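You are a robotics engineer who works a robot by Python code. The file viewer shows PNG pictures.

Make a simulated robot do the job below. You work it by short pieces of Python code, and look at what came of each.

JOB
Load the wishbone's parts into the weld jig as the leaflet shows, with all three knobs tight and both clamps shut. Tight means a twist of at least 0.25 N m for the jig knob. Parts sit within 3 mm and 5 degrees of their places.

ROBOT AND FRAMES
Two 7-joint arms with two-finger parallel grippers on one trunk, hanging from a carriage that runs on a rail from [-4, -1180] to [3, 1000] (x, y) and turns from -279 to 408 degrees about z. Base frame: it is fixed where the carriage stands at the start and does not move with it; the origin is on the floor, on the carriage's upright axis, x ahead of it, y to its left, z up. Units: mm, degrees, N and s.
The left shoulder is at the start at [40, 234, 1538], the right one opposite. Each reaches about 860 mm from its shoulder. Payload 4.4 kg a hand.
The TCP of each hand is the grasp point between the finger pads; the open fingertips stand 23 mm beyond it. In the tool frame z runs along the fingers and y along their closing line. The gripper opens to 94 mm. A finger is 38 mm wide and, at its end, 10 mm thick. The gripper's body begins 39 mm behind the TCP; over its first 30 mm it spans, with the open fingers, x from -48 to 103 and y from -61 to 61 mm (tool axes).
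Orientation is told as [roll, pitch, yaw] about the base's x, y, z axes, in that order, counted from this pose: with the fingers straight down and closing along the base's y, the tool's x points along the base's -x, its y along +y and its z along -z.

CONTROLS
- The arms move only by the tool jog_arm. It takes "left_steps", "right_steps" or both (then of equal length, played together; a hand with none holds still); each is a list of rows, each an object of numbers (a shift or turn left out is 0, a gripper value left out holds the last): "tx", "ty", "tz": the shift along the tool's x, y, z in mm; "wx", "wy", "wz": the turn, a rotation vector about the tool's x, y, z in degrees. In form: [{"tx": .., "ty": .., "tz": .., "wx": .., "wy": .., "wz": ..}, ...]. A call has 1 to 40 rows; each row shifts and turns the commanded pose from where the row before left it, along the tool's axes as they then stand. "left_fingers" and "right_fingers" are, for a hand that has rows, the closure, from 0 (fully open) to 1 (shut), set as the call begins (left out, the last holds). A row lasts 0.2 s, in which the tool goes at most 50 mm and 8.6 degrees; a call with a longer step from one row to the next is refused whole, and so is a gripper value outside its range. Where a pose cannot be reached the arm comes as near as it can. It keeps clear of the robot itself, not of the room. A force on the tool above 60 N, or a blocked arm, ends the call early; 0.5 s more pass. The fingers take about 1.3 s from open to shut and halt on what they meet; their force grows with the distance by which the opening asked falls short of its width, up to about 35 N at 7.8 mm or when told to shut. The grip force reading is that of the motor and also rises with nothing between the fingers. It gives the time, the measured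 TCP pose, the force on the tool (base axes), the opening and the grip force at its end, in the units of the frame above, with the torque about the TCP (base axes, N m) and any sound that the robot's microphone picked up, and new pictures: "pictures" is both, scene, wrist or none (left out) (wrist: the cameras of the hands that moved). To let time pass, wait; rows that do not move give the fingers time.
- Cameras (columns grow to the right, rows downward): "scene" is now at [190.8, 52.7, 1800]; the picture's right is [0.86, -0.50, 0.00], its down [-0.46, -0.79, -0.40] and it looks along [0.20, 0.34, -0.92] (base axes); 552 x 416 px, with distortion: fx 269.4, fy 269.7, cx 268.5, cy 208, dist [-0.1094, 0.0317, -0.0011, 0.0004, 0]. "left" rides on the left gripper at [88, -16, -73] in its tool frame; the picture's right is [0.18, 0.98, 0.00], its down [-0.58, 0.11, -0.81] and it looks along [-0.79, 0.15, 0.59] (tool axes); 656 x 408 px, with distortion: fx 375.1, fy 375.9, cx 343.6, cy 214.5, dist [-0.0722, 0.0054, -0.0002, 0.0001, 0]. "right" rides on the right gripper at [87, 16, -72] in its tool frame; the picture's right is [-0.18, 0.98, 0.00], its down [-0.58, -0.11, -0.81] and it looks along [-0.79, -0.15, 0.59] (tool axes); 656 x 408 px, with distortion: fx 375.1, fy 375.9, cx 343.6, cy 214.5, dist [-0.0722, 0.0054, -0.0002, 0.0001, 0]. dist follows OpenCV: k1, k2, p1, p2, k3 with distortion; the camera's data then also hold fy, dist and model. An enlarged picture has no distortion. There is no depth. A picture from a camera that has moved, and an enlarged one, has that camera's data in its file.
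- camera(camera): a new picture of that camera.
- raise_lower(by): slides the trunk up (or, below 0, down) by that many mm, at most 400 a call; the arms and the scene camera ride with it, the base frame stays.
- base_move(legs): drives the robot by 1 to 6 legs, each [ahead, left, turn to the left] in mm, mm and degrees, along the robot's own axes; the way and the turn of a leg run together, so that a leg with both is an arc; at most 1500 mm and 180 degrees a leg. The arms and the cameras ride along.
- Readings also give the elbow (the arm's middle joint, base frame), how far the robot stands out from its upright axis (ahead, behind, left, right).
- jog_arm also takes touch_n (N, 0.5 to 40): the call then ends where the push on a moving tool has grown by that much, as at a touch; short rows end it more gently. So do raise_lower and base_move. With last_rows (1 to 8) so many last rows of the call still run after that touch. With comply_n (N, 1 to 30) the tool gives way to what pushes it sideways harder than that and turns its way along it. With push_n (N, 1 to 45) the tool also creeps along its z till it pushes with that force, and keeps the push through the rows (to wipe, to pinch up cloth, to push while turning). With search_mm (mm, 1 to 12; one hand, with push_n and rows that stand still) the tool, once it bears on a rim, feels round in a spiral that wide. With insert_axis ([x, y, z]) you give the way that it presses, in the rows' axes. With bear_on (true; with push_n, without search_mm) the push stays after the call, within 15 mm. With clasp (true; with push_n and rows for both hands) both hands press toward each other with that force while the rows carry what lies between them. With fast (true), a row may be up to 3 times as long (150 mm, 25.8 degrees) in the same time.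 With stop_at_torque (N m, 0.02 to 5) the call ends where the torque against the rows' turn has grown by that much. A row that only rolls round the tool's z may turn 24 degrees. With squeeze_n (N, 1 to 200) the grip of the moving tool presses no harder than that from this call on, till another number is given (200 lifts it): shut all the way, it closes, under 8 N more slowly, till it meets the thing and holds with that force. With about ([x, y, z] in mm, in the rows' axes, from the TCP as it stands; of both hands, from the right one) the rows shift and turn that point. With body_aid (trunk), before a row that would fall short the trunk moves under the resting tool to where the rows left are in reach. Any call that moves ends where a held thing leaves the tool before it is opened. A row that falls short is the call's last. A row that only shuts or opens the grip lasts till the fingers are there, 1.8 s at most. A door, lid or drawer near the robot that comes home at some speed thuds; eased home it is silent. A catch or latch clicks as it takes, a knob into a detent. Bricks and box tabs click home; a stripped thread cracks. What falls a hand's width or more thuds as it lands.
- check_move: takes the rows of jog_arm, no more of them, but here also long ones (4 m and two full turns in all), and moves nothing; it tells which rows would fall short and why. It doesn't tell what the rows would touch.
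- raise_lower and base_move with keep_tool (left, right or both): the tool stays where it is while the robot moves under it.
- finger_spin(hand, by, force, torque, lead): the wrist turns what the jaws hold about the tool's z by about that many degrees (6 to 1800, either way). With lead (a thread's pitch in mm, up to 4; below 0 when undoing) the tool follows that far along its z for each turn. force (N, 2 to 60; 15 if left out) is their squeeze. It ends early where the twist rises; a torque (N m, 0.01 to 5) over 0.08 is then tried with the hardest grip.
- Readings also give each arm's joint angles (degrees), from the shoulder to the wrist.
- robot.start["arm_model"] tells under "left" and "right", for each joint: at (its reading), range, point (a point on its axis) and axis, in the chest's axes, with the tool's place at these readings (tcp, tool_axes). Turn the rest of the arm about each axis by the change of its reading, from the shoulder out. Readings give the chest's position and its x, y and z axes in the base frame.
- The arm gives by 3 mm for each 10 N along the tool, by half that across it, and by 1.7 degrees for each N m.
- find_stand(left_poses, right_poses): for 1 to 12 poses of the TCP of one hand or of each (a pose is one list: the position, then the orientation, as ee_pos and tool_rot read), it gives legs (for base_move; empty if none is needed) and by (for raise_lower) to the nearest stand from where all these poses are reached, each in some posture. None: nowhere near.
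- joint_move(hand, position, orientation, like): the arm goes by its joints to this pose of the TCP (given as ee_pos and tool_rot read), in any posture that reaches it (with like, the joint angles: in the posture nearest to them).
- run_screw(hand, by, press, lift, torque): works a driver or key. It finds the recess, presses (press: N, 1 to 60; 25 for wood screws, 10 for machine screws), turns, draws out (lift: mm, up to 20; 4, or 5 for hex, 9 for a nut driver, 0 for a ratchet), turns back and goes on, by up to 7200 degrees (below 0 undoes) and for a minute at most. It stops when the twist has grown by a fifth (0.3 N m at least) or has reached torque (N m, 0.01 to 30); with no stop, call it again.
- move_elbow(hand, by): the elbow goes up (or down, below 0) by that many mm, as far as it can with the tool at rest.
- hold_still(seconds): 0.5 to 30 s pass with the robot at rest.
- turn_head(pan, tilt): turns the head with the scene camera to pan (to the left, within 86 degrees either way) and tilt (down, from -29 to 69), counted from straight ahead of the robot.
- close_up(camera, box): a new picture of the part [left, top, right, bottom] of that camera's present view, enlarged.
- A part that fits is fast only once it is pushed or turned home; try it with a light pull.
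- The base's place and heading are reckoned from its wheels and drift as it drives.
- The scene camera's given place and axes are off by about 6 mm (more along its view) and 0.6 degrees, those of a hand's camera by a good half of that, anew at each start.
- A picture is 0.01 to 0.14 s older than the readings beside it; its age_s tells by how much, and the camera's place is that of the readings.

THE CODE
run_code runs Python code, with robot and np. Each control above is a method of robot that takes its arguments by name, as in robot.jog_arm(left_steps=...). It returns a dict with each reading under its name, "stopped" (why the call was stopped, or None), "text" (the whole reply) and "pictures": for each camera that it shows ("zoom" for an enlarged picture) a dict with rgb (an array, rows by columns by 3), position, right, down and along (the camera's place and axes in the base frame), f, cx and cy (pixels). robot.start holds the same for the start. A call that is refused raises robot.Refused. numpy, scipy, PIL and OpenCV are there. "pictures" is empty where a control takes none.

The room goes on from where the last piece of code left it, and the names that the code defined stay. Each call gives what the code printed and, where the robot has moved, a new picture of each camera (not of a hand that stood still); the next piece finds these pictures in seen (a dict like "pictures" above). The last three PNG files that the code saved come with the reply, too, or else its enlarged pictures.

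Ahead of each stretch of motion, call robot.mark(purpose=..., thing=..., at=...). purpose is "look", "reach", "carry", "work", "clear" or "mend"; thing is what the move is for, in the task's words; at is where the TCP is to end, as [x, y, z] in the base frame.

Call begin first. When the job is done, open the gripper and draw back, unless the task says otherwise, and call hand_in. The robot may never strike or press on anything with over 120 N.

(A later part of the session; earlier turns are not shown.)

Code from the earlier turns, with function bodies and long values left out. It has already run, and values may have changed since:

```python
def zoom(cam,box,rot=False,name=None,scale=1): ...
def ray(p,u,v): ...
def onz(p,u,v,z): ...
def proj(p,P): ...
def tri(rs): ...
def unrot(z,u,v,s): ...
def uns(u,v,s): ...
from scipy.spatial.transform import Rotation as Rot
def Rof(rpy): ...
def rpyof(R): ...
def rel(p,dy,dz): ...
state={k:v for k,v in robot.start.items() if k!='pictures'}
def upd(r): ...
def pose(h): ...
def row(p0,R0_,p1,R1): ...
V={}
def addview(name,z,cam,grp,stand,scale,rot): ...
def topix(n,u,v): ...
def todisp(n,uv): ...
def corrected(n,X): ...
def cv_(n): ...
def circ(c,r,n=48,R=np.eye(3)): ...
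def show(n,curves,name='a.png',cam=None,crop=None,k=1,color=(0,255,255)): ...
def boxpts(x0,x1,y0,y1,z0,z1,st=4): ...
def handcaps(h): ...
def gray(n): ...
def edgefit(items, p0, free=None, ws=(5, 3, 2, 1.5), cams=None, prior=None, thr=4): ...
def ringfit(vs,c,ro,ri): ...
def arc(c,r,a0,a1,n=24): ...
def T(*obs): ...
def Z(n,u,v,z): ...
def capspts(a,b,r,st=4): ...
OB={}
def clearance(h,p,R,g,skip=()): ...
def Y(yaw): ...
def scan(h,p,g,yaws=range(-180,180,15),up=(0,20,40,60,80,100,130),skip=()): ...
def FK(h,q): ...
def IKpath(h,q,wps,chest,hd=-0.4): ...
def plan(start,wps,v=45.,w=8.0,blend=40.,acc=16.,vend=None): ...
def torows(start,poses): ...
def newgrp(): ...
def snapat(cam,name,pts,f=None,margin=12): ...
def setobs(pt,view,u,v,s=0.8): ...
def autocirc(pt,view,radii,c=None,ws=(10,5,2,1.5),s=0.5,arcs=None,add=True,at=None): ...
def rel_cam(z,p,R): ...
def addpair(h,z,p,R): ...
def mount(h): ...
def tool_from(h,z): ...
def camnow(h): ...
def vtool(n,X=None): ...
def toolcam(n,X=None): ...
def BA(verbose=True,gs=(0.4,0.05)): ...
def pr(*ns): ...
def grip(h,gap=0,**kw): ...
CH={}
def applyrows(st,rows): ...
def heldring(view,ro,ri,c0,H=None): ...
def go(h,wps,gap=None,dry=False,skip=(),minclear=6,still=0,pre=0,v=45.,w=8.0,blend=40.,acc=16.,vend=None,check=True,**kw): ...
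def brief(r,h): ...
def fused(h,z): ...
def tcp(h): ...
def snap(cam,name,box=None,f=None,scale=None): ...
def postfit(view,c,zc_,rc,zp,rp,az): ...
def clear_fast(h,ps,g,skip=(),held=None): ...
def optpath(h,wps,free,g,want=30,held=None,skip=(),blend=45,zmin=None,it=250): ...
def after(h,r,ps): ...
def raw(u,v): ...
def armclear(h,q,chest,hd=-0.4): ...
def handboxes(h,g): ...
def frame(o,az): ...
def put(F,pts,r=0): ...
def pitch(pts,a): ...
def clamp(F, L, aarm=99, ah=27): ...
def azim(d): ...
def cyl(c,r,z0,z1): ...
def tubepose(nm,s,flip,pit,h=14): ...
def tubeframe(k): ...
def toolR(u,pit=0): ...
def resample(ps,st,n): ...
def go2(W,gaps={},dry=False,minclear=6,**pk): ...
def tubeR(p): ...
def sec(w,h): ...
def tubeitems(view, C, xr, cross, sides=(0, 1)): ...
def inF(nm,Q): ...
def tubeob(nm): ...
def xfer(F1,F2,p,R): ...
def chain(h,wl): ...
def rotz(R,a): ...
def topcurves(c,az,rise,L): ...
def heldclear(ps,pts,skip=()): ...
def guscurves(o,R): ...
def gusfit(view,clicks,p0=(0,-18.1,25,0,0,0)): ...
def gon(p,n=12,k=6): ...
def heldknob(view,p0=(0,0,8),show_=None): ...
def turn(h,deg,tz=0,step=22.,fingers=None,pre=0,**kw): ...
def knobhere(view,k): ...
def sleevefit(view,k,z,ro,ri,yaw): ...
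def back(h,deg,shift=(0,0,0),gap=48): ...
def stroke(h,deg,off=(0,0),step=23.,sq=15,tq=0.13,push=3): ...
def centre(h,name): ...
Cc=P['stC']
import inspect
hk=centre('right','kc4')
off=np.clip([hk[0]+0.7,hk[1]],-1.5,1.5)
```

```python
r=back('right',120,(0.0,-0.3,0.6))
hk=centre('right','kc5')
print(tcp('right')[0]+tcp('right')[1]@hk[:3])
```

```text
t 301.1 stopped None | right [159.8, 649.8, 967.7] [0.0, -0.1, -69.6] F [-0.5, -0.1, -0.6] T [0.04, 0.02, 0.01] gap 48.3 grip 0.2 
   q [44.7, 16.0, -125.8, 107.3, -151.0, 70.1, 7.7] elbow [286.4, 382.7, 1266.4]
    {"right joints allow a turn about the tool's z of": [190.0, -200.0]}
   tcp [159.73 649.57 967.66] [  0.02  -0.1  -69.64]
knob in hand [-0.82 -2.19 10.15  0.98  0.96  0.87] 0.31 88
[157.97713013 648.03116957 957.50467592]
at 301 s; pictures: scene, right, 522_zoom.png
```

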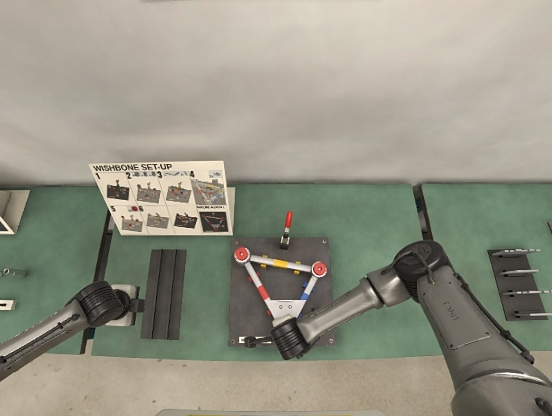

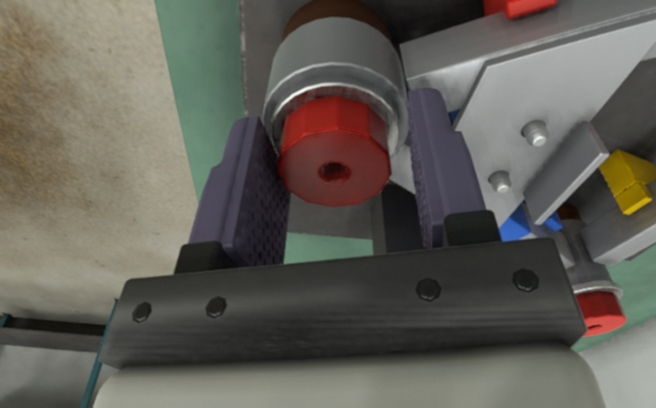

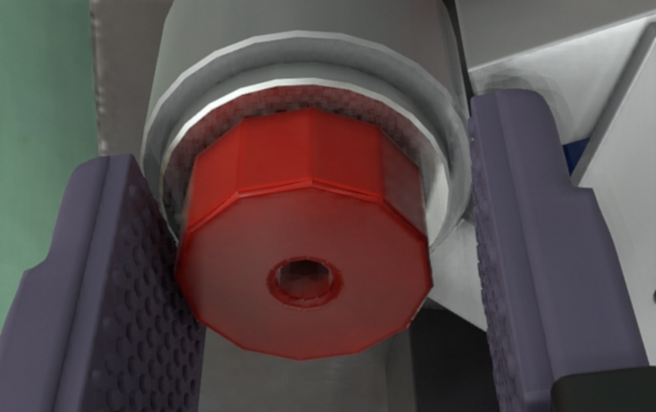

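```python
y0=rpyof(tcp('right')[1])[2]
r=upd(robot.jog_arm(right_steps=[dict(ty=-2.0)]+[{}]*3+[dict(wz=4.)]*29,right_fingers=1.,squeeze_n=200,stop_at_torque=0.45));brief(r,'right')
t=tcp('right');print(t[0].round(2),rpyof(t[1]).round(2),'turned',(y0-rpyof(t[1])[2])%360)
print(r['text'])
```

```text
t 303.4 stopped stopped in row 10 (right hand): the torque grew by the amount asked; the commanded pose is now the measured on | right [156.4, 651.3, 967.7] [-0.2, 0.0, -88.0] F [-0.7, 0.2, -0.4] T [-0.19, 0.06, -0.26] gap 38.1 grip 34.5 
   q [40.3, 18.6, -120.3, 107.4, -152.8, 72.9, 20.9] elbow [263.5, 367.3, 1254.1]
    {"right joints allow a turn about the tool's z of": [170.0, -220.0]}
[156.81 650.5  967.32] [ -0.19  -0.06 -87.89] turned 18.244120944061848
t: 303.4
left_ee_pos: [229.6, 1059.3, 1061.1]
left_tool_rot: [-0.1, 0.0, -90.3]
left_contact_force: [0.5, -0.8, 0.1]
left_torque: [0.03, -0.02, -0.01]
left_finger_gap: 6.9
left_grasp_force: 0.1
left_joint angles: [-15.9, 66.3, -34.5, 123.5, 38.3, -67.0, -40.8]
left_elbow: [25.9, 1266.7, 1373.6]
right_ee_pos: [156.4, 651.3, 967.7]
right_tool_rot: [-0.2, 0.0, -88.0]
right_contact_force: [-0.7, 0.2, -0.4]
right_torque: [-0.19, 0.06, -0.26]
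right_finger_gap: 38.1
right_grasp_force: 34.5
right_joint angles: [40.3, 18.6, -120.3, 107.4, -152.8, 72.9, 20.9]
right_elbow: [263.5, 367.3, 1254.1]
right joints allow a turn about the tool's z of: [170.0, -220.0]
trunk travel left (down, up): [-676.0, 94.0]
robot x, y, heading: [6.8, 699.0, -0.4]
stands out: [344.0, 94.0, 652.0, 401.0]
chest position: [2.4, 697.2, 1539.4]
chest axes: [[1.0, -0.0069, -0.0001], [0.0069, 1.0, 0.0], [0.0001, 0.0, 1.0]]
head pan, tilt: [0.0, 68.7]
stopped in row 10 (right hand): the torque grew by the amount asked; the commanded pose is now the measured one
at 303 s; pictures: scene, right
```

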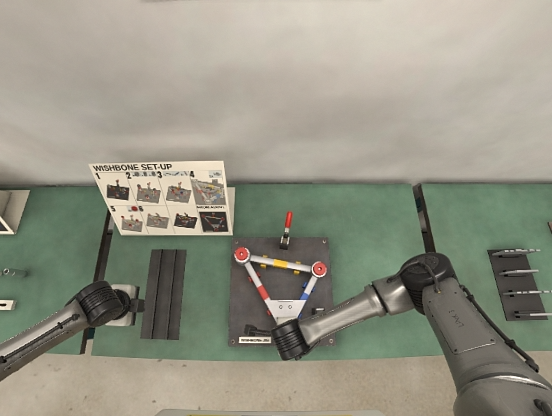

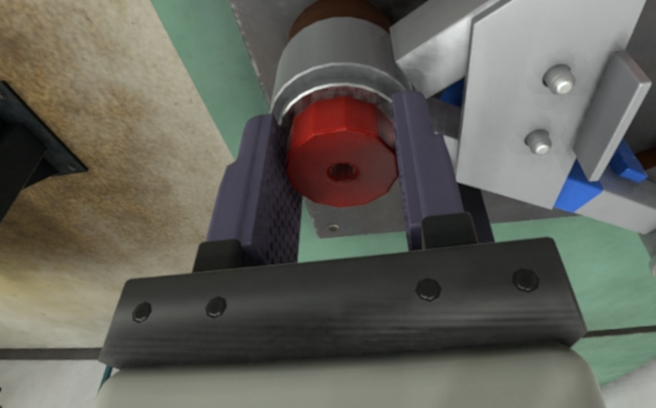

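```python
r=upd(robot.jog_arm(right_steps=[dict(wz=0.5)]*3+[{},{}]));brief(r,'right')
t=tcp('right');print(t[0].round(2),rpyof(t[1]).round(2))
```

```text
t 304.5 stopped None | right [156.4, 651.3, 967.7] [-0.1, -0.1, -88.1] F [-2.8, 1.6, 1.1] T [-0.19, -0.13, 0.4] gap 38.1 grip 34.7 
   q [40.2, 18.7, -120.2, 107.4, -152.8, 72.9, 21.0] elbow [264.0, 367.1, 1252.2]
    {'left_mean force': [0.38, -0.23, 0.48], 'right_mean force': [-2.17, -0.13, 0.04], "right joints allow a turn about the tool's z of": [170.0, -220.0]}
[156.38 650.47 967.23] [ -0.13  -0.18 -88.1 ]
at 305 s; pictures: scene
```

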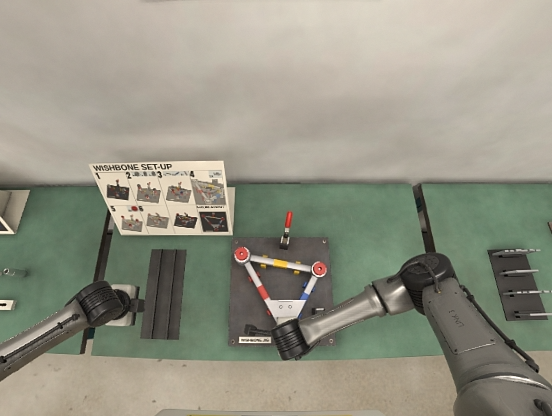

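```python
snap('scene','lf6',[165,205,232,237],'lf6.png')
snap('scene','cl1',[262,205,312,270],'cl1.png')
print(list(OB.keys()))
print(list(V.keys()))
```

```text
['leaflet', 'wall', 'slB_', 'slA_', 'c1post', 'c1arm', 'c1pad', 'c1h', 'c2post', 'c2arm', 'c2pad', 'c2h', 'cryel', 'crred', 'crblu', 'pins', 'slC_', 'tyel', 'tblu', 'tred', 'gus', 'kA', 'kB']
['sB', 'sC', 'z003', 'S0', 'zc', 'lA', 'lB', 'lC', 'jA1', 'jB1', 'tA1', 'kA1', 'kB1', 'gL1', 'bL1', 'hL1', 'hR1', 'r2', 'r2a', 'r2b', 'l2a', 'l2b', 's2a', 's2b', 's2c', 's2d', 's2e', 's2f', 'l2', 'l2t', 'r3', 'r3b', 'r4', 'r4a', 'r4b', 'r4c', 'r5a', 'r5b', 'r5c', 'r5d', 'r6', 'r7', 'r8', 'r8c', 'r8a', 's8', 'r9', 'r10', 'r11', 'r12', 'r12c', 'r12a', 'r12b', 'r13a', 'r13b', 'r13c', 'r14', 'r14b', 'r14c', 'r14d', 'r15', 'r16', 'r17c', 'r17', 'r17a', 'r17b', 'r18', 'r18a', 'r18b', 'r18c', 'l19', 's19a', 's19A', 's19B', 's19C', 'l20', 's21', 'l21', 's21b', 'l21a', 'l21b', 's22', 'l23', 'l24', 's25', 'l25', 's26', 'l27', 'l28', 's29', 'l29', 'l29a', 'l29b', 's29b', 's30', 'l31', 'l32', 'l33', 'l33f', 'l33a', 'l33b', 'l33c', 'l33d', 'l34', 'r35', 'r36', 's36', 'r37', 'r38', 'r38f', 'r39', 'r40', 'r41', 'r41b', 'r42', 'r43', 'r44', 'r45', 'r45b', 'r46', 'r47', 'r48', 'r49_0', 'r49_1', 'r50', 'r51', 'r52', 'r53', 'r53a', 'r53b', 'kc2', 'kc3', 'kc4', 'kc5', 'lf6', 'cl1']
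at 305 s; pictures: lf6.png, cl1.png
```

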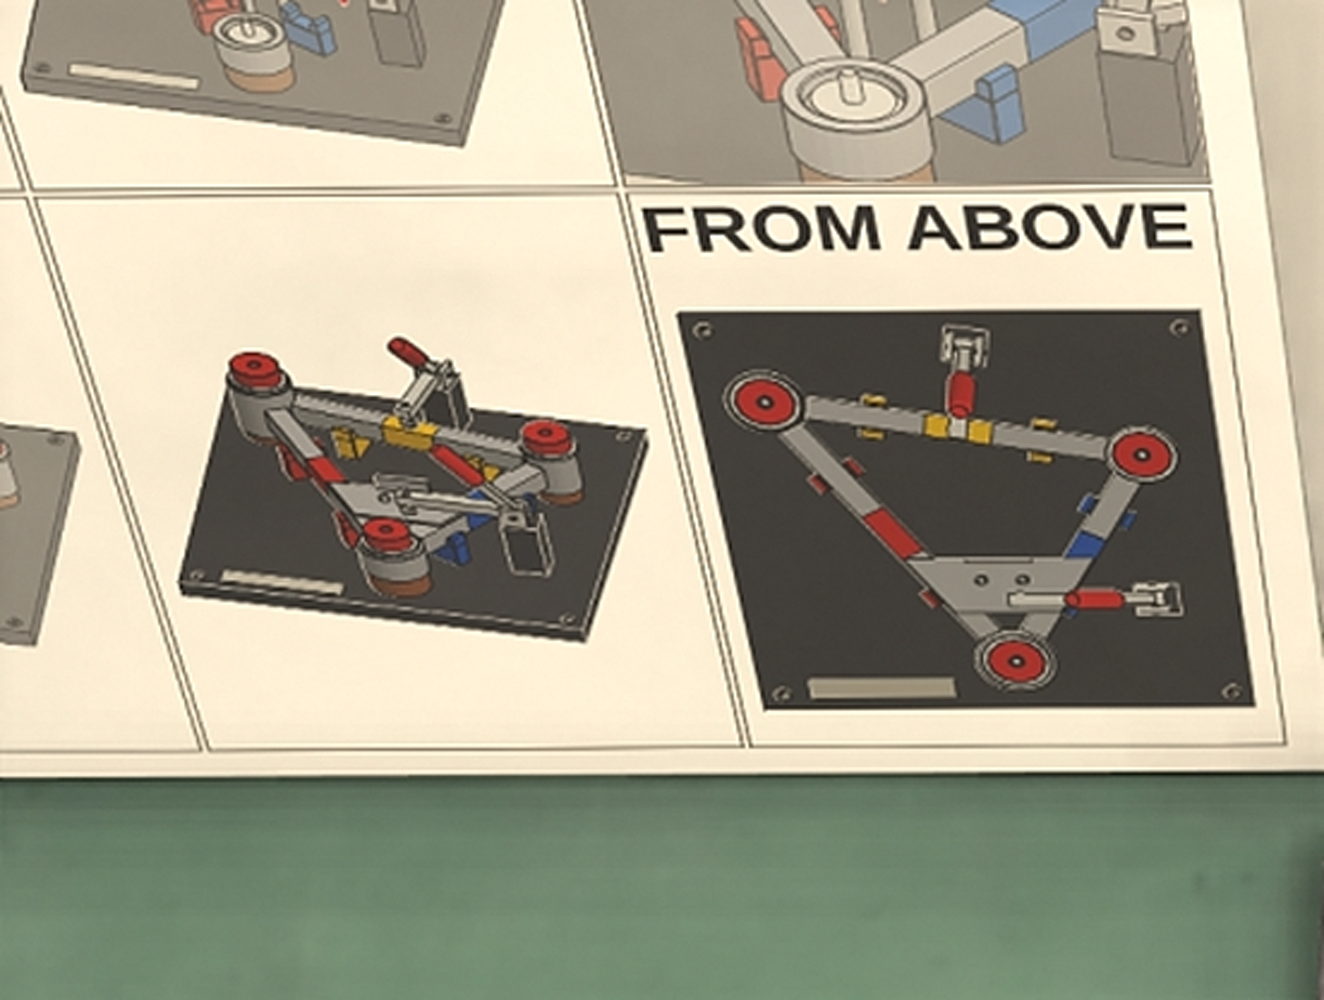

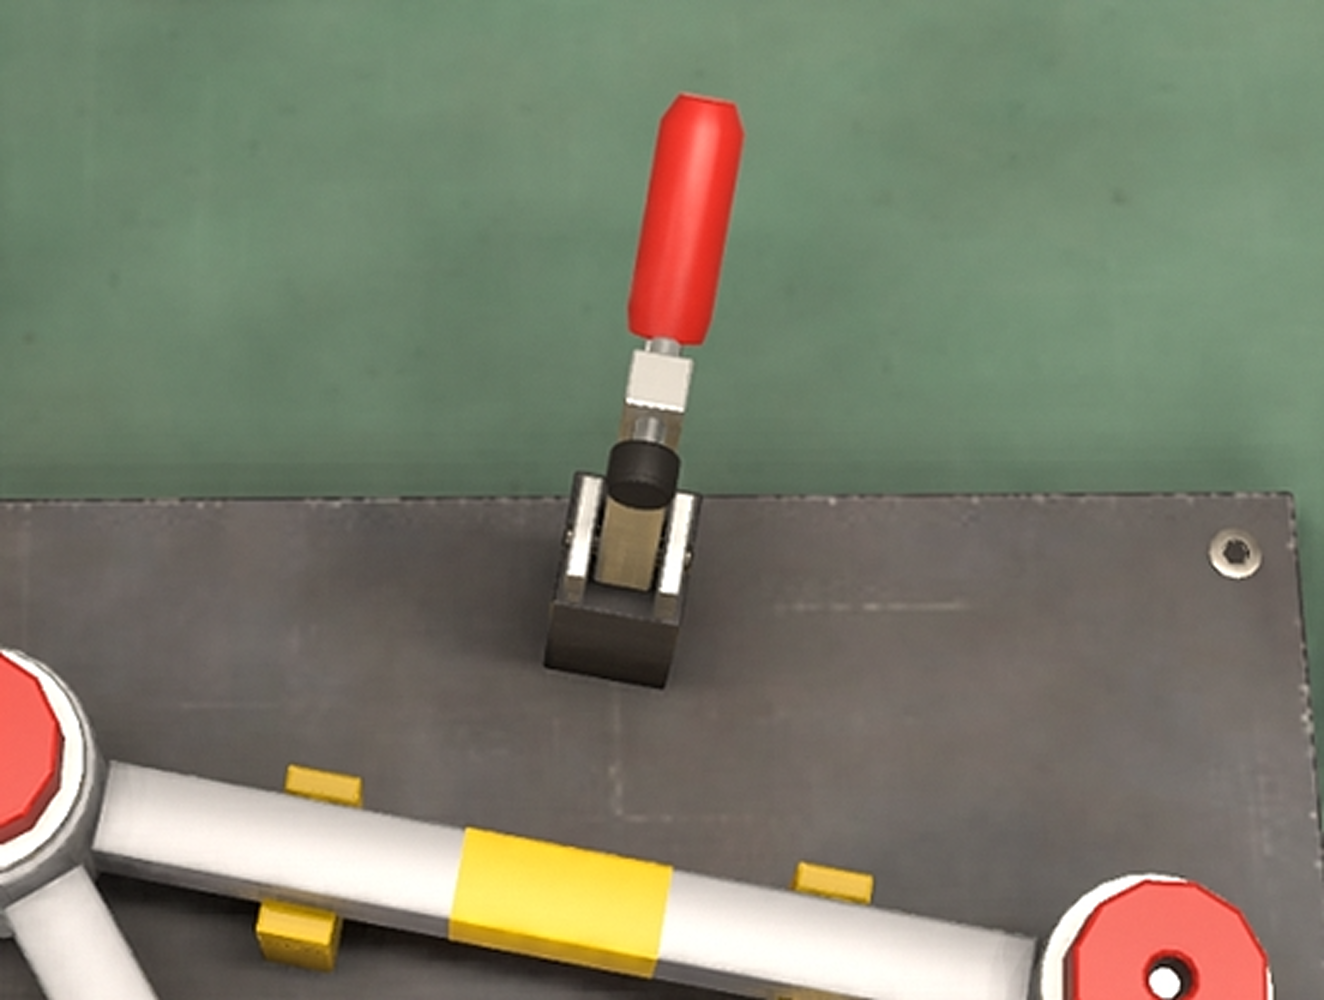

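```python
OB['kC']=cyl(Cc,24,936,958)
KC1=frame((436.6,646.0,955.5),168.7);KC2=frame((213.9,547.0,957.5),90)
def hpose(F,ah,ahand,r=76):
    # ah: handle angle from local +x; ahand: direction of the hand's back (-z tool), camera toward the work
    a=np.radians(ah);b=np.radians(ahand)
    p=F[0]+F[1]@np.array([r*np.cos(a),0,r*np.sin(a)])
    z=-F[1]@np.array([np.cos(b),0,np.sin(b)]);x=F[1]@np.array([np.sin(b),0,-np.cos(b)])
    return p,np.c_[x,np.cross(z,x),z]
CH['right']=tcp('right')
print(robot.start['arm_model']['right'])
p0,R0=CH['right']
for a0,a1 in ((153,54),(140,55),(135,65)):
    print('---',a0,a1)
    wl=[(p0+[0,0,70],R0),(np.array([175,500,1090.]),hpose(KC2,153,115)[1])]+[hpose(KC2,153-99*s,a0+(a1-a0)*s) for s in np.linspace(0,1,6)]
    chain('right',wl)
```

```text
{'at': [78.9, 0.79, -95.49, 53.02, -95.59, 78.86, -126.71], 'range': [[-66.0, 170.0], [-23.0, 147.0], [-147.0, 147.0], [2.0, 144.0], [-164.0, 164.0], [-115.0, 115.0], [-172.0, 172.0]], 'point': [[40.0, -161.4, 0.0], [40.0, -234.4, 0.0], [150.2, -235.9, -21.6], [407.3, -208.4, -75.1], [493.0, -145.5, -98.1], [622.7, 28.7, -140.8], [622.7, 28.7, -195.8]], 'axis': [[0.0, -1.0, 0.0], [-0.1924, 0.0, -0.9813], [0.9812, -0.0138, -0.1924], [0.1929, 0.0957, 0.9765], [0.5863, 0.7868, -0.1929], [-0.8019, 0.5975, 0.0001], [0.0001, 0.0003, -1.0]], 'slides': [False, False, False, False, False, False, False], 'tcp': [622.8, 28.7, -302.8], 'tool_axes': [[-1.0, -0.0003, -0.0001], [-0.0003, 1.0, 0.0003], [0.0001, 0.0003, -1.0]]}
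--- 153 54
every row is in reach
[ 156.  650. 1037.] [0. 0. 0.] [  44.   20. -118.  120. -150.   82.   24.] [ 281.  357. 1271.] (116, 'c2pad')
[ 175.  500. 1090.] [25.  1. -2.] [  54.   60. -125.  134. -161.   40.   10.] [ 198.  150. 1402.] (161, 'c2arm')
[214. 479. 992.] [63.  2. -1.] [  41.   54. -121.   95. -162.  -28.    6.] [ 186.  173. 1348.] (89, 'c2h')
[ 214.  495. 1013.] [43.  1. -1.] [  49.   56. -124.  111. -162.    4.    8.] [ 203.  166. 1375.] (100, 'c2h')
[ 214.  517. 1027.] [24.  1. -2.] [  53.   50. -125.  121. -158.   35.   12.] [ 237.  190. 1370.] (95, 'c2arm')
[ 214.  542. 1033.] [ 4. -0. -2.] [  55.   38. -125.  123. -150.   64.   18.] [ 284.  251. 1347.] (92, 'c2arm')
[ 214.  568. 1030.] [-16.  -1.  -2.] [  54.   24. -124.  117. -138.   85.   22.] [ 317.  334. 1320.] (93, 'c2pad')
[ 214.  592. 1019.] [-36.  -1.  -1.] [  51.   11. -124.  104. -126.  101.   24.] [ 321.  413. 1294.] (97, 'c2pad')
--- 140 55
every row is in reach
[ 156.  650. 1037.] [0. 0. 0.] [  44.   20. -118.  120. -150.   82.   24.] [ 281.  357. 1271.] (116, 'c2pad')
[ 175.  500. 1090.] [25.  1. -2.] [  54.   60. -125.  134. -161.   40.   10.] [ 198.  150. 1402.] (161, 'c2arm')
[214. 479. 992.] [50.  1. -1.] [  46.   55. -123.  103. -162.  -10.    7.] [ 194.  168. 1364.] (89, 'c2h')
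[ 214.  495. 1013.] [33.  1. -2.] [  52.   54. -126.  115. -160.   18.    9.] [ 215.  172. 1376.] (104, 'c2arm')
[ 214.  517. 1027.] [16.  0. -2.] [  54.   47. -126.  122. -156.   45.   13.] [ 250.  203. 1365.] (91, 'c2arm')
[ 214.  542. 1033.] [-1. -0. -2.] [  55.   36. -125.  122. -148.   69.   19.] [ 292.  264. 1343.] (88, 'c2pad')
[ 214.  568. 1030.] [-18.  -1.  -2.] [  54.   23. -124.  116. -137.   87.   22.] [ 318.  339. 1318.] (93, 'c2pad')
[ 214.  592. 1019.] [-35.  -1.  -1.] [  52.   12. -124.  105. -127.  100.   24.] [ 321.  410. 1294.] (99, 'c2pad')
--- 135 65
every row is in reach
[ 156.  650. 1037.] [0. 0. 0.] [  44.   20. -118.  120. -150.   82.   24.] [ 281.  357. 1271.] (116, 'c2pad')
[ 175.  500. 1090.] [25.  1. -2.] [  54.   60. -125.  134. -161.   40.   10.] [ 198.  150. 1402.] (161, 'c2arm')
[214. 479. 992.] [45.  1. -1.] [  47.   55. -124.  105. -162.   -3.    7.] [ 198.  168. 1367.] (90, 'c2h')
[ 214.  495. 1013.] [31.  1. -2.] [  52.   54. -126.  116. -160.   21.    9.] [ 217.  174. 1376.] (104, 'c2arm')
[ 214.  517. 1027.] [17.  0. -2.] [  54.   48. -125.  122. -156.   44.   13.] [ 247.  201. 1366.] (94, 'c2arm')
[ 214.  542. 1033.] [ 3. -0. -2.] [  55.   38. -125.  123. -150.   64.   18.] [ 284.  252. 1346.] (92, 'c2arm')
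[ 214.  568. 1030.] [-11.  -0.  -2.] [  54.   26. -124.  119. -141.   81.   21.] [ 311.  317. 1323.] (94, 'c2pad')
[ 214.  592. 1019.] [-25.  -1.  -2.] [  52.   16. -123.  109. -132.   93.   23.] [ 320.  382. 1301.] (96, 'c2pad')
at 305 s; pictures: scene
```

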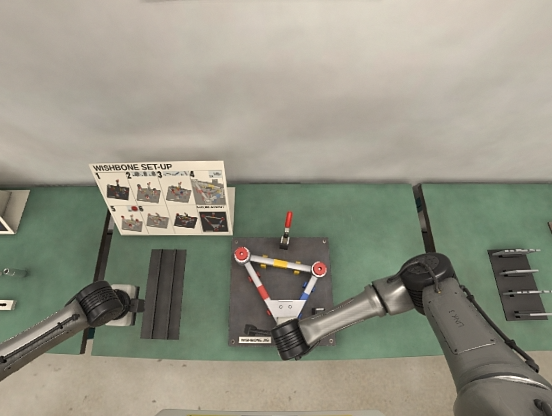

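```python
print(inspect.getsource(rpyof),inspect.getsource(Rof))
R0=np.diag([-1.,1,-1])
print(rpyof(tcp('right')[1]), state['right_tool_rot'])
CH['right']=tcp('right')
pa,Ra=CH['right']
pg,Rg=hpose(KC2,153,150)
print(pg,rpyof(Rg))
def mixR(Ra,Rb,s): return Ra@Rot.from_rotvec(s*Rot.from_matrix(Ra.T@Rb).as_rotvec()).as_matrix()
w=[(pa+[0,0,32],Ra),(np.array([165,590,1075.]),mixR(Ra,Rg,.25)),(np.array([195,490,1075.]),mixR(Ra,Rg,.75)),(pg+[0,-12,34],Rg),(pg,Rg)]
w=optpath('right',w,[1,2],52,want=24,skip=('kC','slC_','c2h','gus','pins','tred','tblu'),blend=40)
ps=go('right',w,gap=52,dry=True,vend=8)
print([clearance('right',p,R,52) for p,R in ps])
chain('right',w)
```

```text
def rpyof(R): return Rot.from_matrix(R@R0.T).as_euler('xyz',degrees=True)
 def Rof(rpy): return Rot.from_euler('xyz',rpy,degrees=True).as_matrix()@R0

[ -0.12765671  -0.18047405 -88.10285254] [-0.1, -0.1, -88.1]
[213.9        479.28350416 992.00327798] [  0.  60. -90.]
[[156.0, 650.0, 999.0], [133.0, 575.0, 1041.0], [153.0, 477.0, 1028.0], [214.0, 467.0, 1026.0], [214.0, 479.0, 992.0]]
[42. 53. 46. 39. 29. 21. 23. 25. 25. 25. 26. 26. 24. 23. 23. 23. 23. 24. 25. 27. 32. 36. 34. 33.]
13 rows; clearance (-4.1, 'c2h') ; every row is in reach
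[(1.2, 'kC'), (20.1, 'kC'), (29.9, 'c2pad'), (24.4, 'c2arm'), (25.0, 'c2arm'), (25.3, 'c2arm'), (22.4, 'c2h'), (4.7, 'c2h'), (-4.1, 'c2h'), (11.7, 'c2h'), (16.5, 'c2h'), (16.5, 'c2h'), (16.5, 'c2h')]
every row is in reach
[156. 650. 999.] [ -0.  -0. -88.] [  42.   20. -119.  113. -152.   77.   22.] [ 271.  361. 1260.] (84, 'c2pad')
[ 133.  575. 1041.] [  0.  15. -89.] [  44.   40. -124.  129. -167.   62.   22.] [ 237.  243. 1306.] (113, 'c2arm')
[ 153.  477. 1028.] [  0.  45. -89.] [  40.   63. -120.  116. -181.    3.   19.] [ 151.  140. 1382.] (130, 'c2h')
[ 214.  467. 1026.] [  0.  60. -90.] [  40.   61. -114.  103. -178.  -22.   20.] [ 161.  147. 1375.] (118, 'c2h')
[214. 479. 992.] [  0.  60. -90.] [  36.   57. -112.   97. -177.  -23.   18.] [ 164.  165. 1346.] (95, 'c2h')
at 305 s; pictures: scene
```

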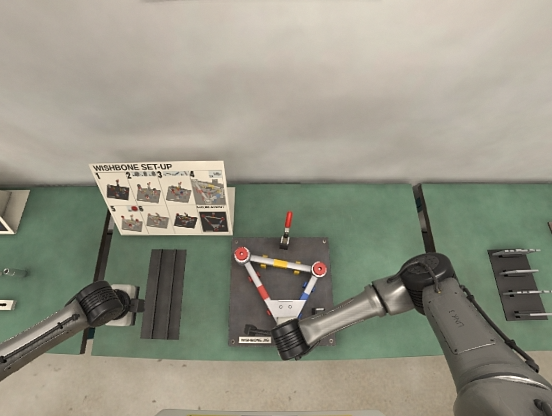

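```python
w=[(pa+[0,0,32],Ra),(np.array([190,600,1060.]),mixR(Ra,Rg,.2)),(np.array([212,505,1070.]),mixR(Ra,Rg,.7)),(pg+[0,-16,34],Rg),(pg,Rg)]
w=optpath('right',w,[1,2],56,want=22,skip=('kC','slC_','gus','pins','tred','tblu'),blend=40)
ps=go('right',w,gap=56,dry=True,vend=8)
print([clearance('right',p,R,56) for p,R in ps])
chain('right',w)
a=plan(CH['right'],w,vend=8)
print(robot.check_move(right_steps=torows(CH['right'],a+[hpose(KC2,153-99*s,150-99*s) for s in np.linspace(0,1,15)[1:]]))['text'])
```

```text
[[156.0, 650.0, 999.0], [213.0, 585.0, 1051.0], [214.0, 522.0, 1044.0], [214.0, 463.0, 1026.0], [214.0, 479.0, 992.0]]
[41. 53. 43. 29. 22. 25. 21. 21. 21. 22. 22. 21. 22. 22. 22. 22. 22. 22. 22. 22. 24. 21. 19. 18. 18. 17.]
14 rows; clearance (3.2, 'kC') ; every row is in reach
[(3.2, 'kC'), (19.9, 'kC'), (22.9, 'c2pad'), (21.1, 'c2pad'), (21.8, 'c2pad'), (21.0, 'c2arm'), (21.7, 'c2arm'), (21.8, 'c2arm'), (22.0, 'c2arm'), (21.5, 'c2h'), (18.6, 'c2h'), (18.5, 'c2h'), (18.5, 'c2h'), (16.5, 'c2h')]
every row is in reach
[156. 650. 999.] [ -0.  -0. -88.] [  42.   20. -119.  113. -152.   77.   22.] [ 271.  361. 1260.] (84, 'c2pad')
[ 213.  585. 1051.] [  0.  12. -88.] [  52.   37. -119.  125. -151.   61.   15.] [ 276.  255. 1333.] (107, 'c2pad')
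[ 214.  522. 1044.] [  0.  42. -89.] [  50.   56. -122.  118. -156.   12.    4.] [ 207.  167. 1378.] (110, 'c2arm')
[ 214.  463. 1026.] [  0.  60. -90.] [  51.   58. -129.  103. -158.  -24.    3.] [ 195.  155. 1387.] (121, 'c2h')
[214. 479. 992.] [  0.  60. -90.] [  45.   53. -126.   97. -156.  -25.    1.] [ 199.  175. 1356.] (87, 'c2h')
every row is in reach
at 305 s; pictures: scene
```

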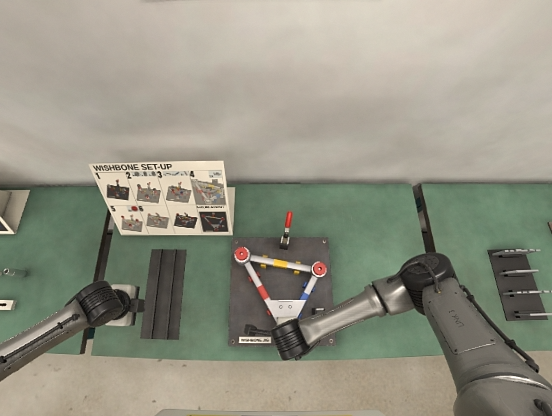

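```python
robot.mark(purpose='clear',thing='jig knob',at=[156,650,999])
grip('right',56)
CH['right']=tcp('right')
robot.mark(purpose='reach',thing='clamp',at=pg.round(1).tolist())
r=go('right',w,gap=56,vend=8,v=36,w=7,skip=('kC',))
snap('right','c2a',None,'c2a.png')
M=clamp(KC2,97.5)
show('c2a',[M['h'][:,:3],M['post'][:,:3],M['arm'][:,:3]],'c2b.png')
```

```text
t 305.3 stopped None | right [158.2, 649.4, 967.3] [0.0, -0.1, -88.6] F [-0.2, -0.1, 0.3] T [0.0, 0.02, -0.01] gap 56.0 grip 0.1 
   q [40.1, 18.7, -120.1, 107.4, -152.8, 72.9, 21.4] elbow [264.0, 367.1, 1252.2]
    {'left_mean force': [0.02, -0.02, 0.29], 'right_mean force': [-0.91, -0.09, 0.29], "right joints allow a turn about the tool's z of": [170.0, -220.0]}
15 rows; clearance (16.5, 'c2h') ; every row is in reach
t 308.7 stopped None | right [212.8, 479.8, 992.7] [-0.1, 59.8, -90.1] F [-0.4, 0.2, -0.5] T [0.0, 0.02, -0.04] gap 56.0 grip 0.0 
   q [49.5, 51.3, -132.7, 96.9, -145.3, -26.6, -7.5] elbow [216.5, 182.6, 1362.6]
    {"right joints allow a turn about the tool's z of": [190.0, -180.0]}
   tcp [212.9  479.41 992.81] [ -0.04  59.8  -90.09] minus cmd [-1.    0.13  0.81] [-0.2   0.02 -0.05]
at 309 s; pictures: scene, right, c2a.png, c2b.png
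```

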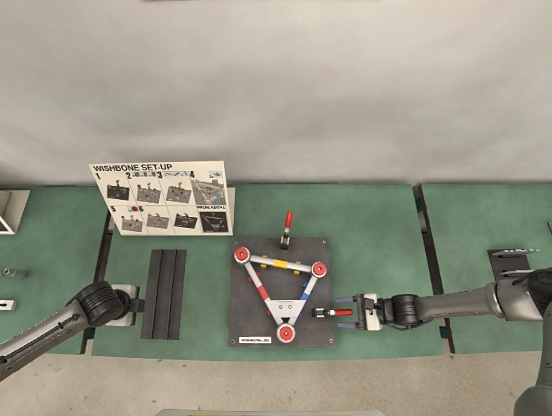

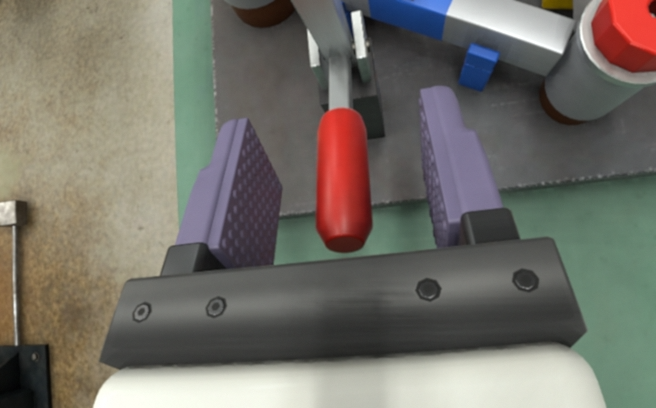

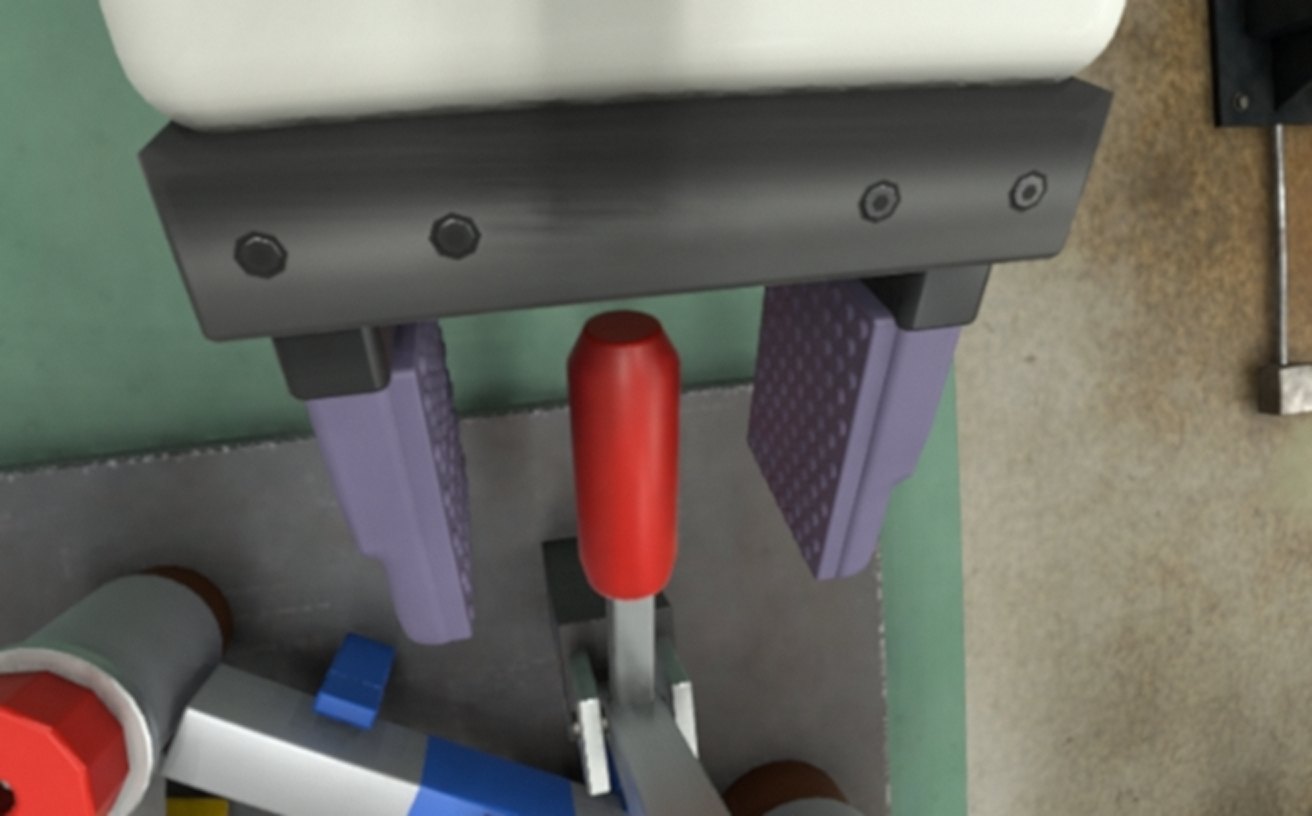

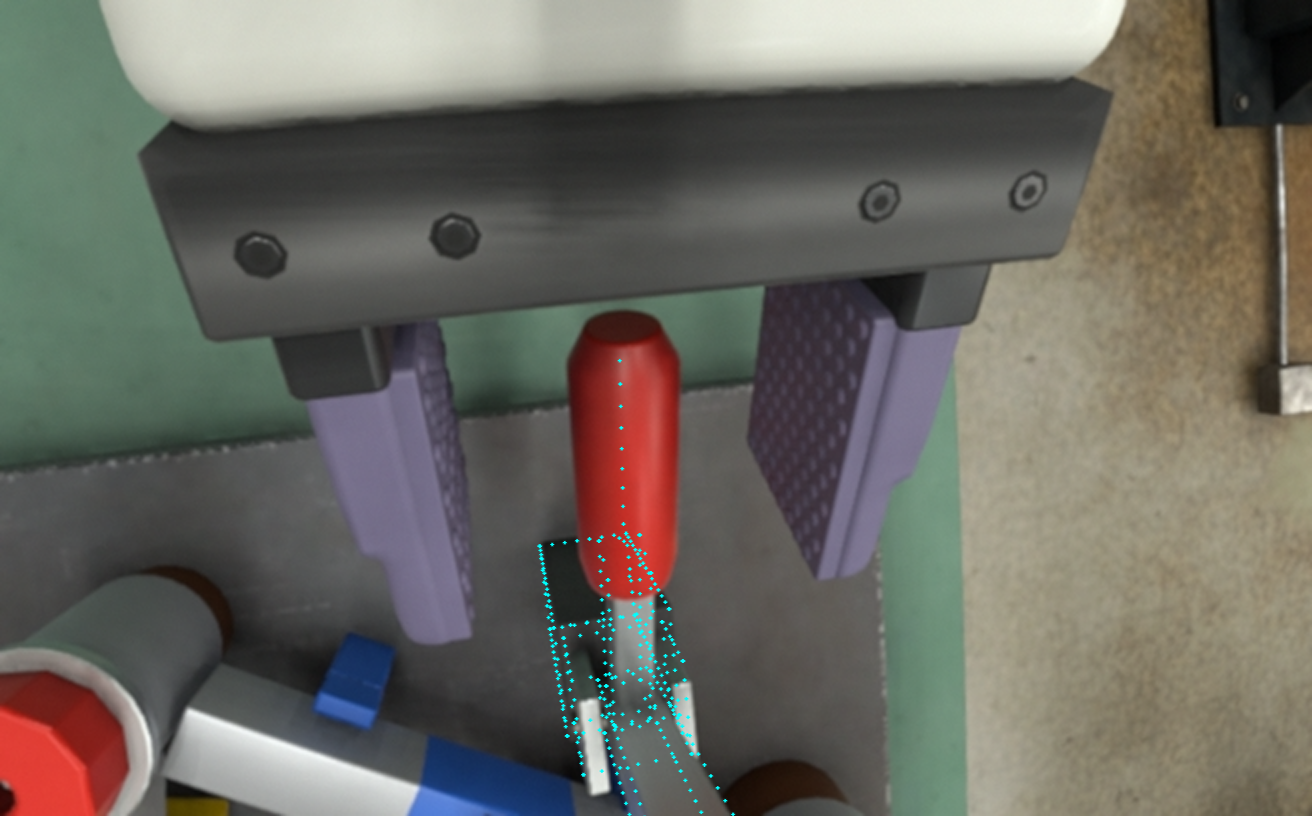

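```python
robot.mark(purpose='work',thing='clamp',at=hpose(KC2,54,51)[0].round(1).tolist())
r=grip('right',0)
def swing(F,st,degs,slip=0):
    ax=F[1][:,1];out=[]
    for d in degs:
        Q=Rot.from_rotvec(ax*d,degrees=True).as_matrix();Q2=Rot.from_rotvec(ax*d*(1-slip),degrees=True).as_matrix()
        out.append((F[0]+Q@(st[0]-F[0]),Q2@st[1]))
    return out
def hang(F,h='right'):
    p,R=tcp(h);l=F[1].T@(p-F[0]);b=-F[1].T@R[:,2];f=F[1].T@np.array(state[h+'_contact_force']);a=np.arctan2(l[2],l[0])
    print('TCP angle %.1f radius %.1f side %.1f; hand %.1f; force tangential(against) %.1f radial %.1f side %.1f'%(np.degrees(a),np.hypot(l[0],l[2]),l[1],np.degrees(np.arctan2(b[2],b[0])),-f[0]*np.sin(a)+f[2]*np.cos(a),f[0]*np.cos(a)+f[2]*np.sin(a),f[1]),'torque',(F[1].T@np.array(state[h+'_torque'])).round(2))
hang(KC2)
st=tcp('right');ps=swing(KC2,st,np.linspace(0,90,19)[1:])
print(ps[-1][0],rpyof(ps[-1][1]))
assert 17<state['right_finger_gap']+2<24 and ps[-1][0][1]>570
rows=torows(st,ps);ck=robot.check_move(right_steps=rows)['text'];print(ck);assert 'every row' in ck
r=upd(robot.jog_arm(right_steps=rows,touch_n=18));brief(r,'right');hang(KC2)
print([k for k in r if 'sound' in k.lower()], r['text'][-300:])
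snapat('scene','c2s',np.array([[190,500,960],[240,680,960],[214,600,1060]]),'c2s.png',margin=20)
```

```text
t 309.9 stopped None | right [213.1, 479.7, 992.7] [0.0, 59.8, -90.2] F [-0.1, -0.1, -0.7] T [-0.01, -0.04, -0.04] gap 18.0 grip 35.0 
   q [49.5, 51.3, -132.7, 96.9, -145.3, -26.6, -7.5] elbow [216.5, 182.6, 1362.6]
    {'left_mean force': [-0.05, 0.0, 0.06], 'right_mean force': [-0.25, -0.35, -0.08], "right joints allow a turn about the tool's z of": [190.0, -180.0]}
TCP angle 152.5 radius 76.4 side 0.7; hand 149.8; force tangential(against) 0.7 radial -0.2 side 0.1 torque [-0.04  0.01 -0.04]
[ 213.19370647  582.30326448 1025.2166359 ] [  0.19126942 -30.22086009 -90.09926801]
every row is in reach
t 315.2 stopped None | right [213.0, 584.5, 1029.2] [-0.1, -30.6, -90.0] F [1.1, 0.5, 5.4] T [-0.25, 0.23, -0.13] gap 18.0 grip 34.7 
   q [46.1, 18.4, -115.2, 109.3, -135.1, 104.1, 18.3] elbow [293.7, 370.4, 1280.2]
    {"right joints allow a turn about the tool's z of": [170.0, -210.0]}
TCP angle 62.5 radius 80.3 side 0.8; hand 59.4; force tangential(against) 2.1 radial 5.0 side -1.1 torque [ 0.23  0.25 -0.13]
[] l's z of: [170.0, -210.0]
trunk travel left (down, up): [-676.0, 94.0]
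robot x, y, heading: [6.8, 699.0, -0.4]
stands out: [374.0, 94.0, 653.0, 396.0]
chest position: [3.5, 696.9, 1538.5]
chest axes: [[1.0, -0.0069, 0.0002], [0.0069, 1.0, 0.0001], [-0.0002, -0.0001, 1.0]]
head pan, tilt: [0.0, 68.7]
at 315 s; pictures: scene, right, c2s.png
```

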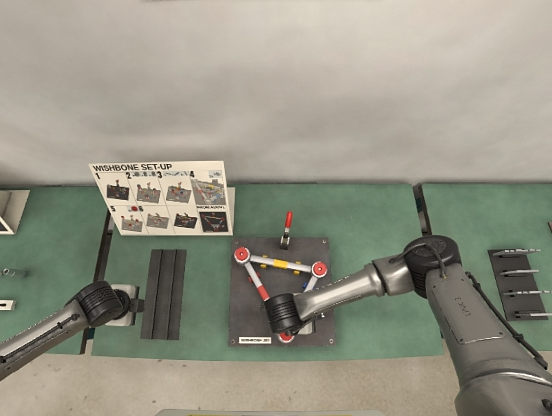

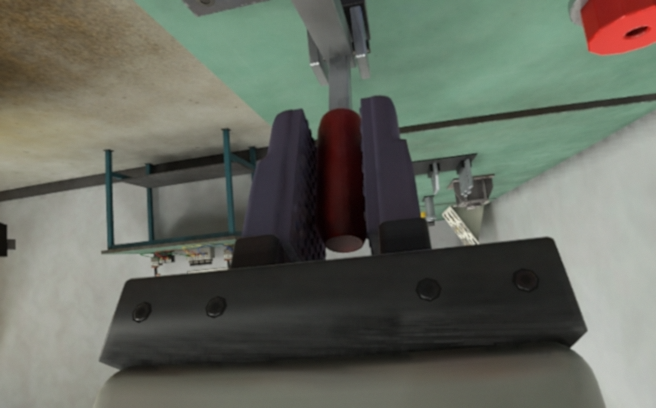

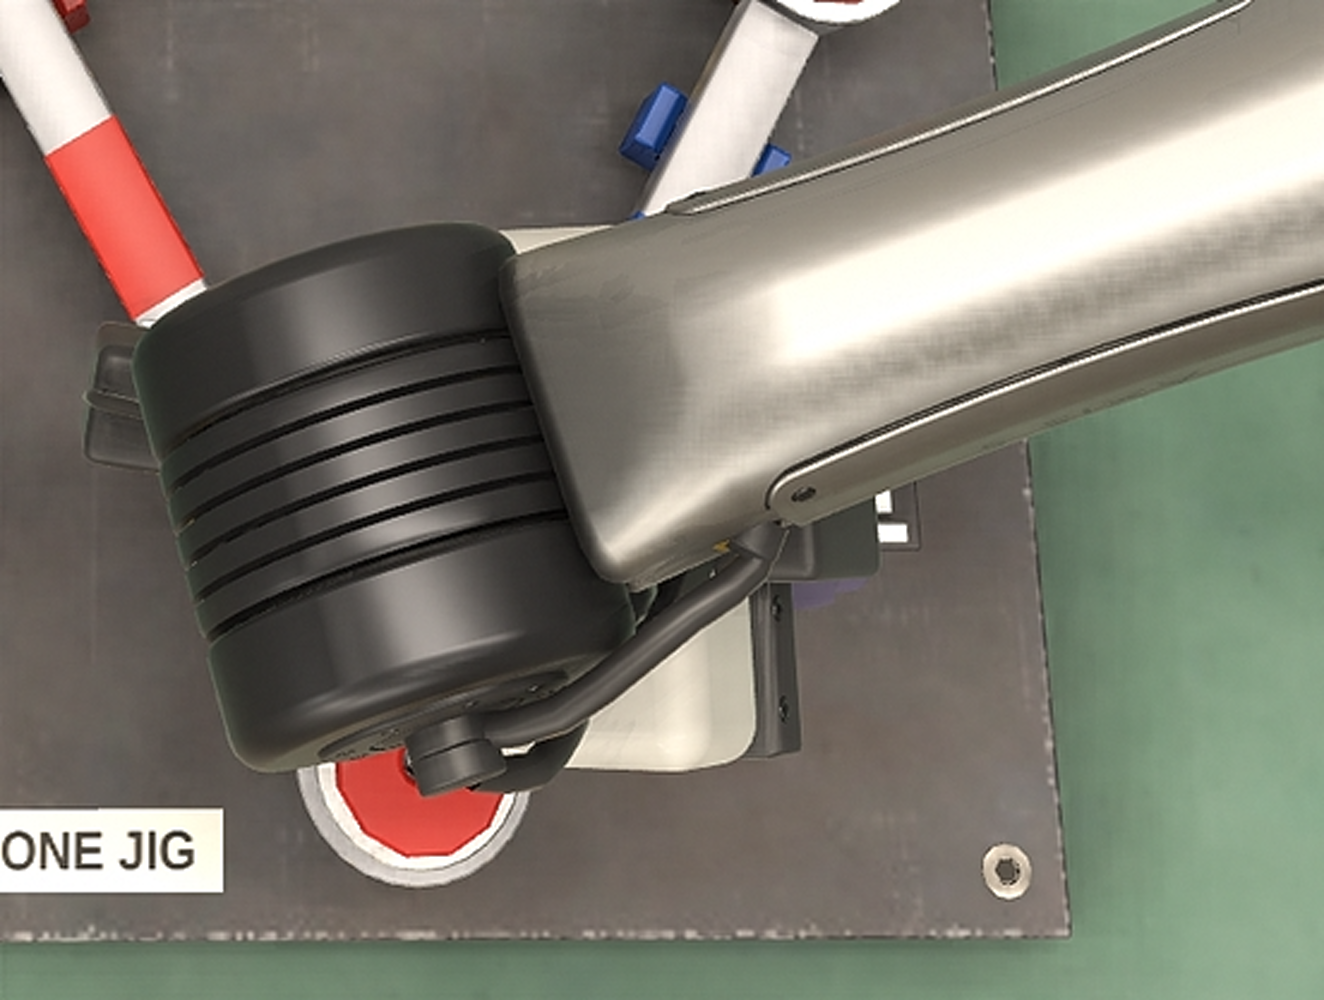

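```python
KC2b=frame((213.2,549.5,958.3),90)
hang(KC2b)
st=tcp('right');u=(st[0]-KC2b[0]);u/=np.linalg.norm(u)
ps=swing(KC2b,(st[0]+1.2*u,st[1]),np.arange(1,11)*1.5,slip=0.15)
rows=torows(st,ps);ck=robot.check_move(right_steps=rows)['text'];print(ck);assert 'every row' in ck
r=upd(robot.jog_arm(right_steps=rows,touch_n=20));brief(r,'right');hang(KC2b)
print(r['text'])
```

```text
TCP angle 63.8 radius 78.5 side 0.1; hand 59.4; force tangential(against) 1.9 radial 5.1 side -1.1 torque [ 0.23  0.25 -0.13]
every row is in reach
t 317.7 stopped stopped in row 10 (right hand): the force on the tool changed by as much as was asked; the commanded pose now  | right [213.0, 596.4, 1021.1] [-0.2, -41.4, -89.9] F [-0.8, -4.0, 4.9] T [-0.12, -0.06, -0.05] gap 18.0 grip 34.8 
   q [49.1, 9.7, -121.7, 100.9, -125.3, 107.3, 22.5] elbow [314.1, 425.3, 1280.5]
    {"right joints allow a turn about the tool's z of": [150.0, -200.0], 'heard': 'click'}
TCP angle 53.6 radius 77.9 side -0.2; hand 48.6; force tangential(against) 6.1 radial 1.6 side 0.8 torque [-0.06  0.12 -0.05]
t: 317.7
left_ee_pos: [229.6, 1059.0, 1061.1]
left_tool_rot: [0.0, -0.1, -90.2]
left_contact_force: [-0.2, 1.8, -0.2]
left_torque: [0.02, 0.03, 0.01]
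left_finger_gap: 6.9
left_grasp_force: 0.1
left_joint angles: [-16.0, 66.3, -34.4, 123.6, 38.4, -67.0, -40.7]
left_elbow: [26.5, 1267.3, 1371.2]
right_ee_pos: [213.0, 596.4, 1021.1]
right_tool_rot: [-0.2, -41.4, -89.9]
right_contact_force: [-0.8, -4.0, 4.9]
right_torque: [-0.12, -0.06, -0.05]
right_finger_gap: 18.0
right_grasp_force: 34.8
right_joint angles: [49.1, 9.7, -121.7, 100.9, -125.3, 107.3, 22.5]
right_elbow: [314.1, 425.3, 1280.5]
right joints allow a turn about the tool's z of: [150.0, -200.0]
trunk travel left (down, up): [-677.0, 93.0]
robot x, y, heading: [6.8, 699.1, -0.4]
stands out: [394.0, 94.0, 652.0, 339.0]
chest position: [3.4, 696.7, 1538.8]
chest axes: [[1.0, -0.0068, 0.0], [0.0068, 1.0, -0.0003], [0.0, 0.0003, 1.0]]
head pan, tilt: [0.0, 68.7]
heard: click
stopped in row 10 (right hand): the force on the tool changed by as much as was asked; the commanded pose now lies on the row's line, as far along as the tool got
at 318 s; pictures: scene, right
```

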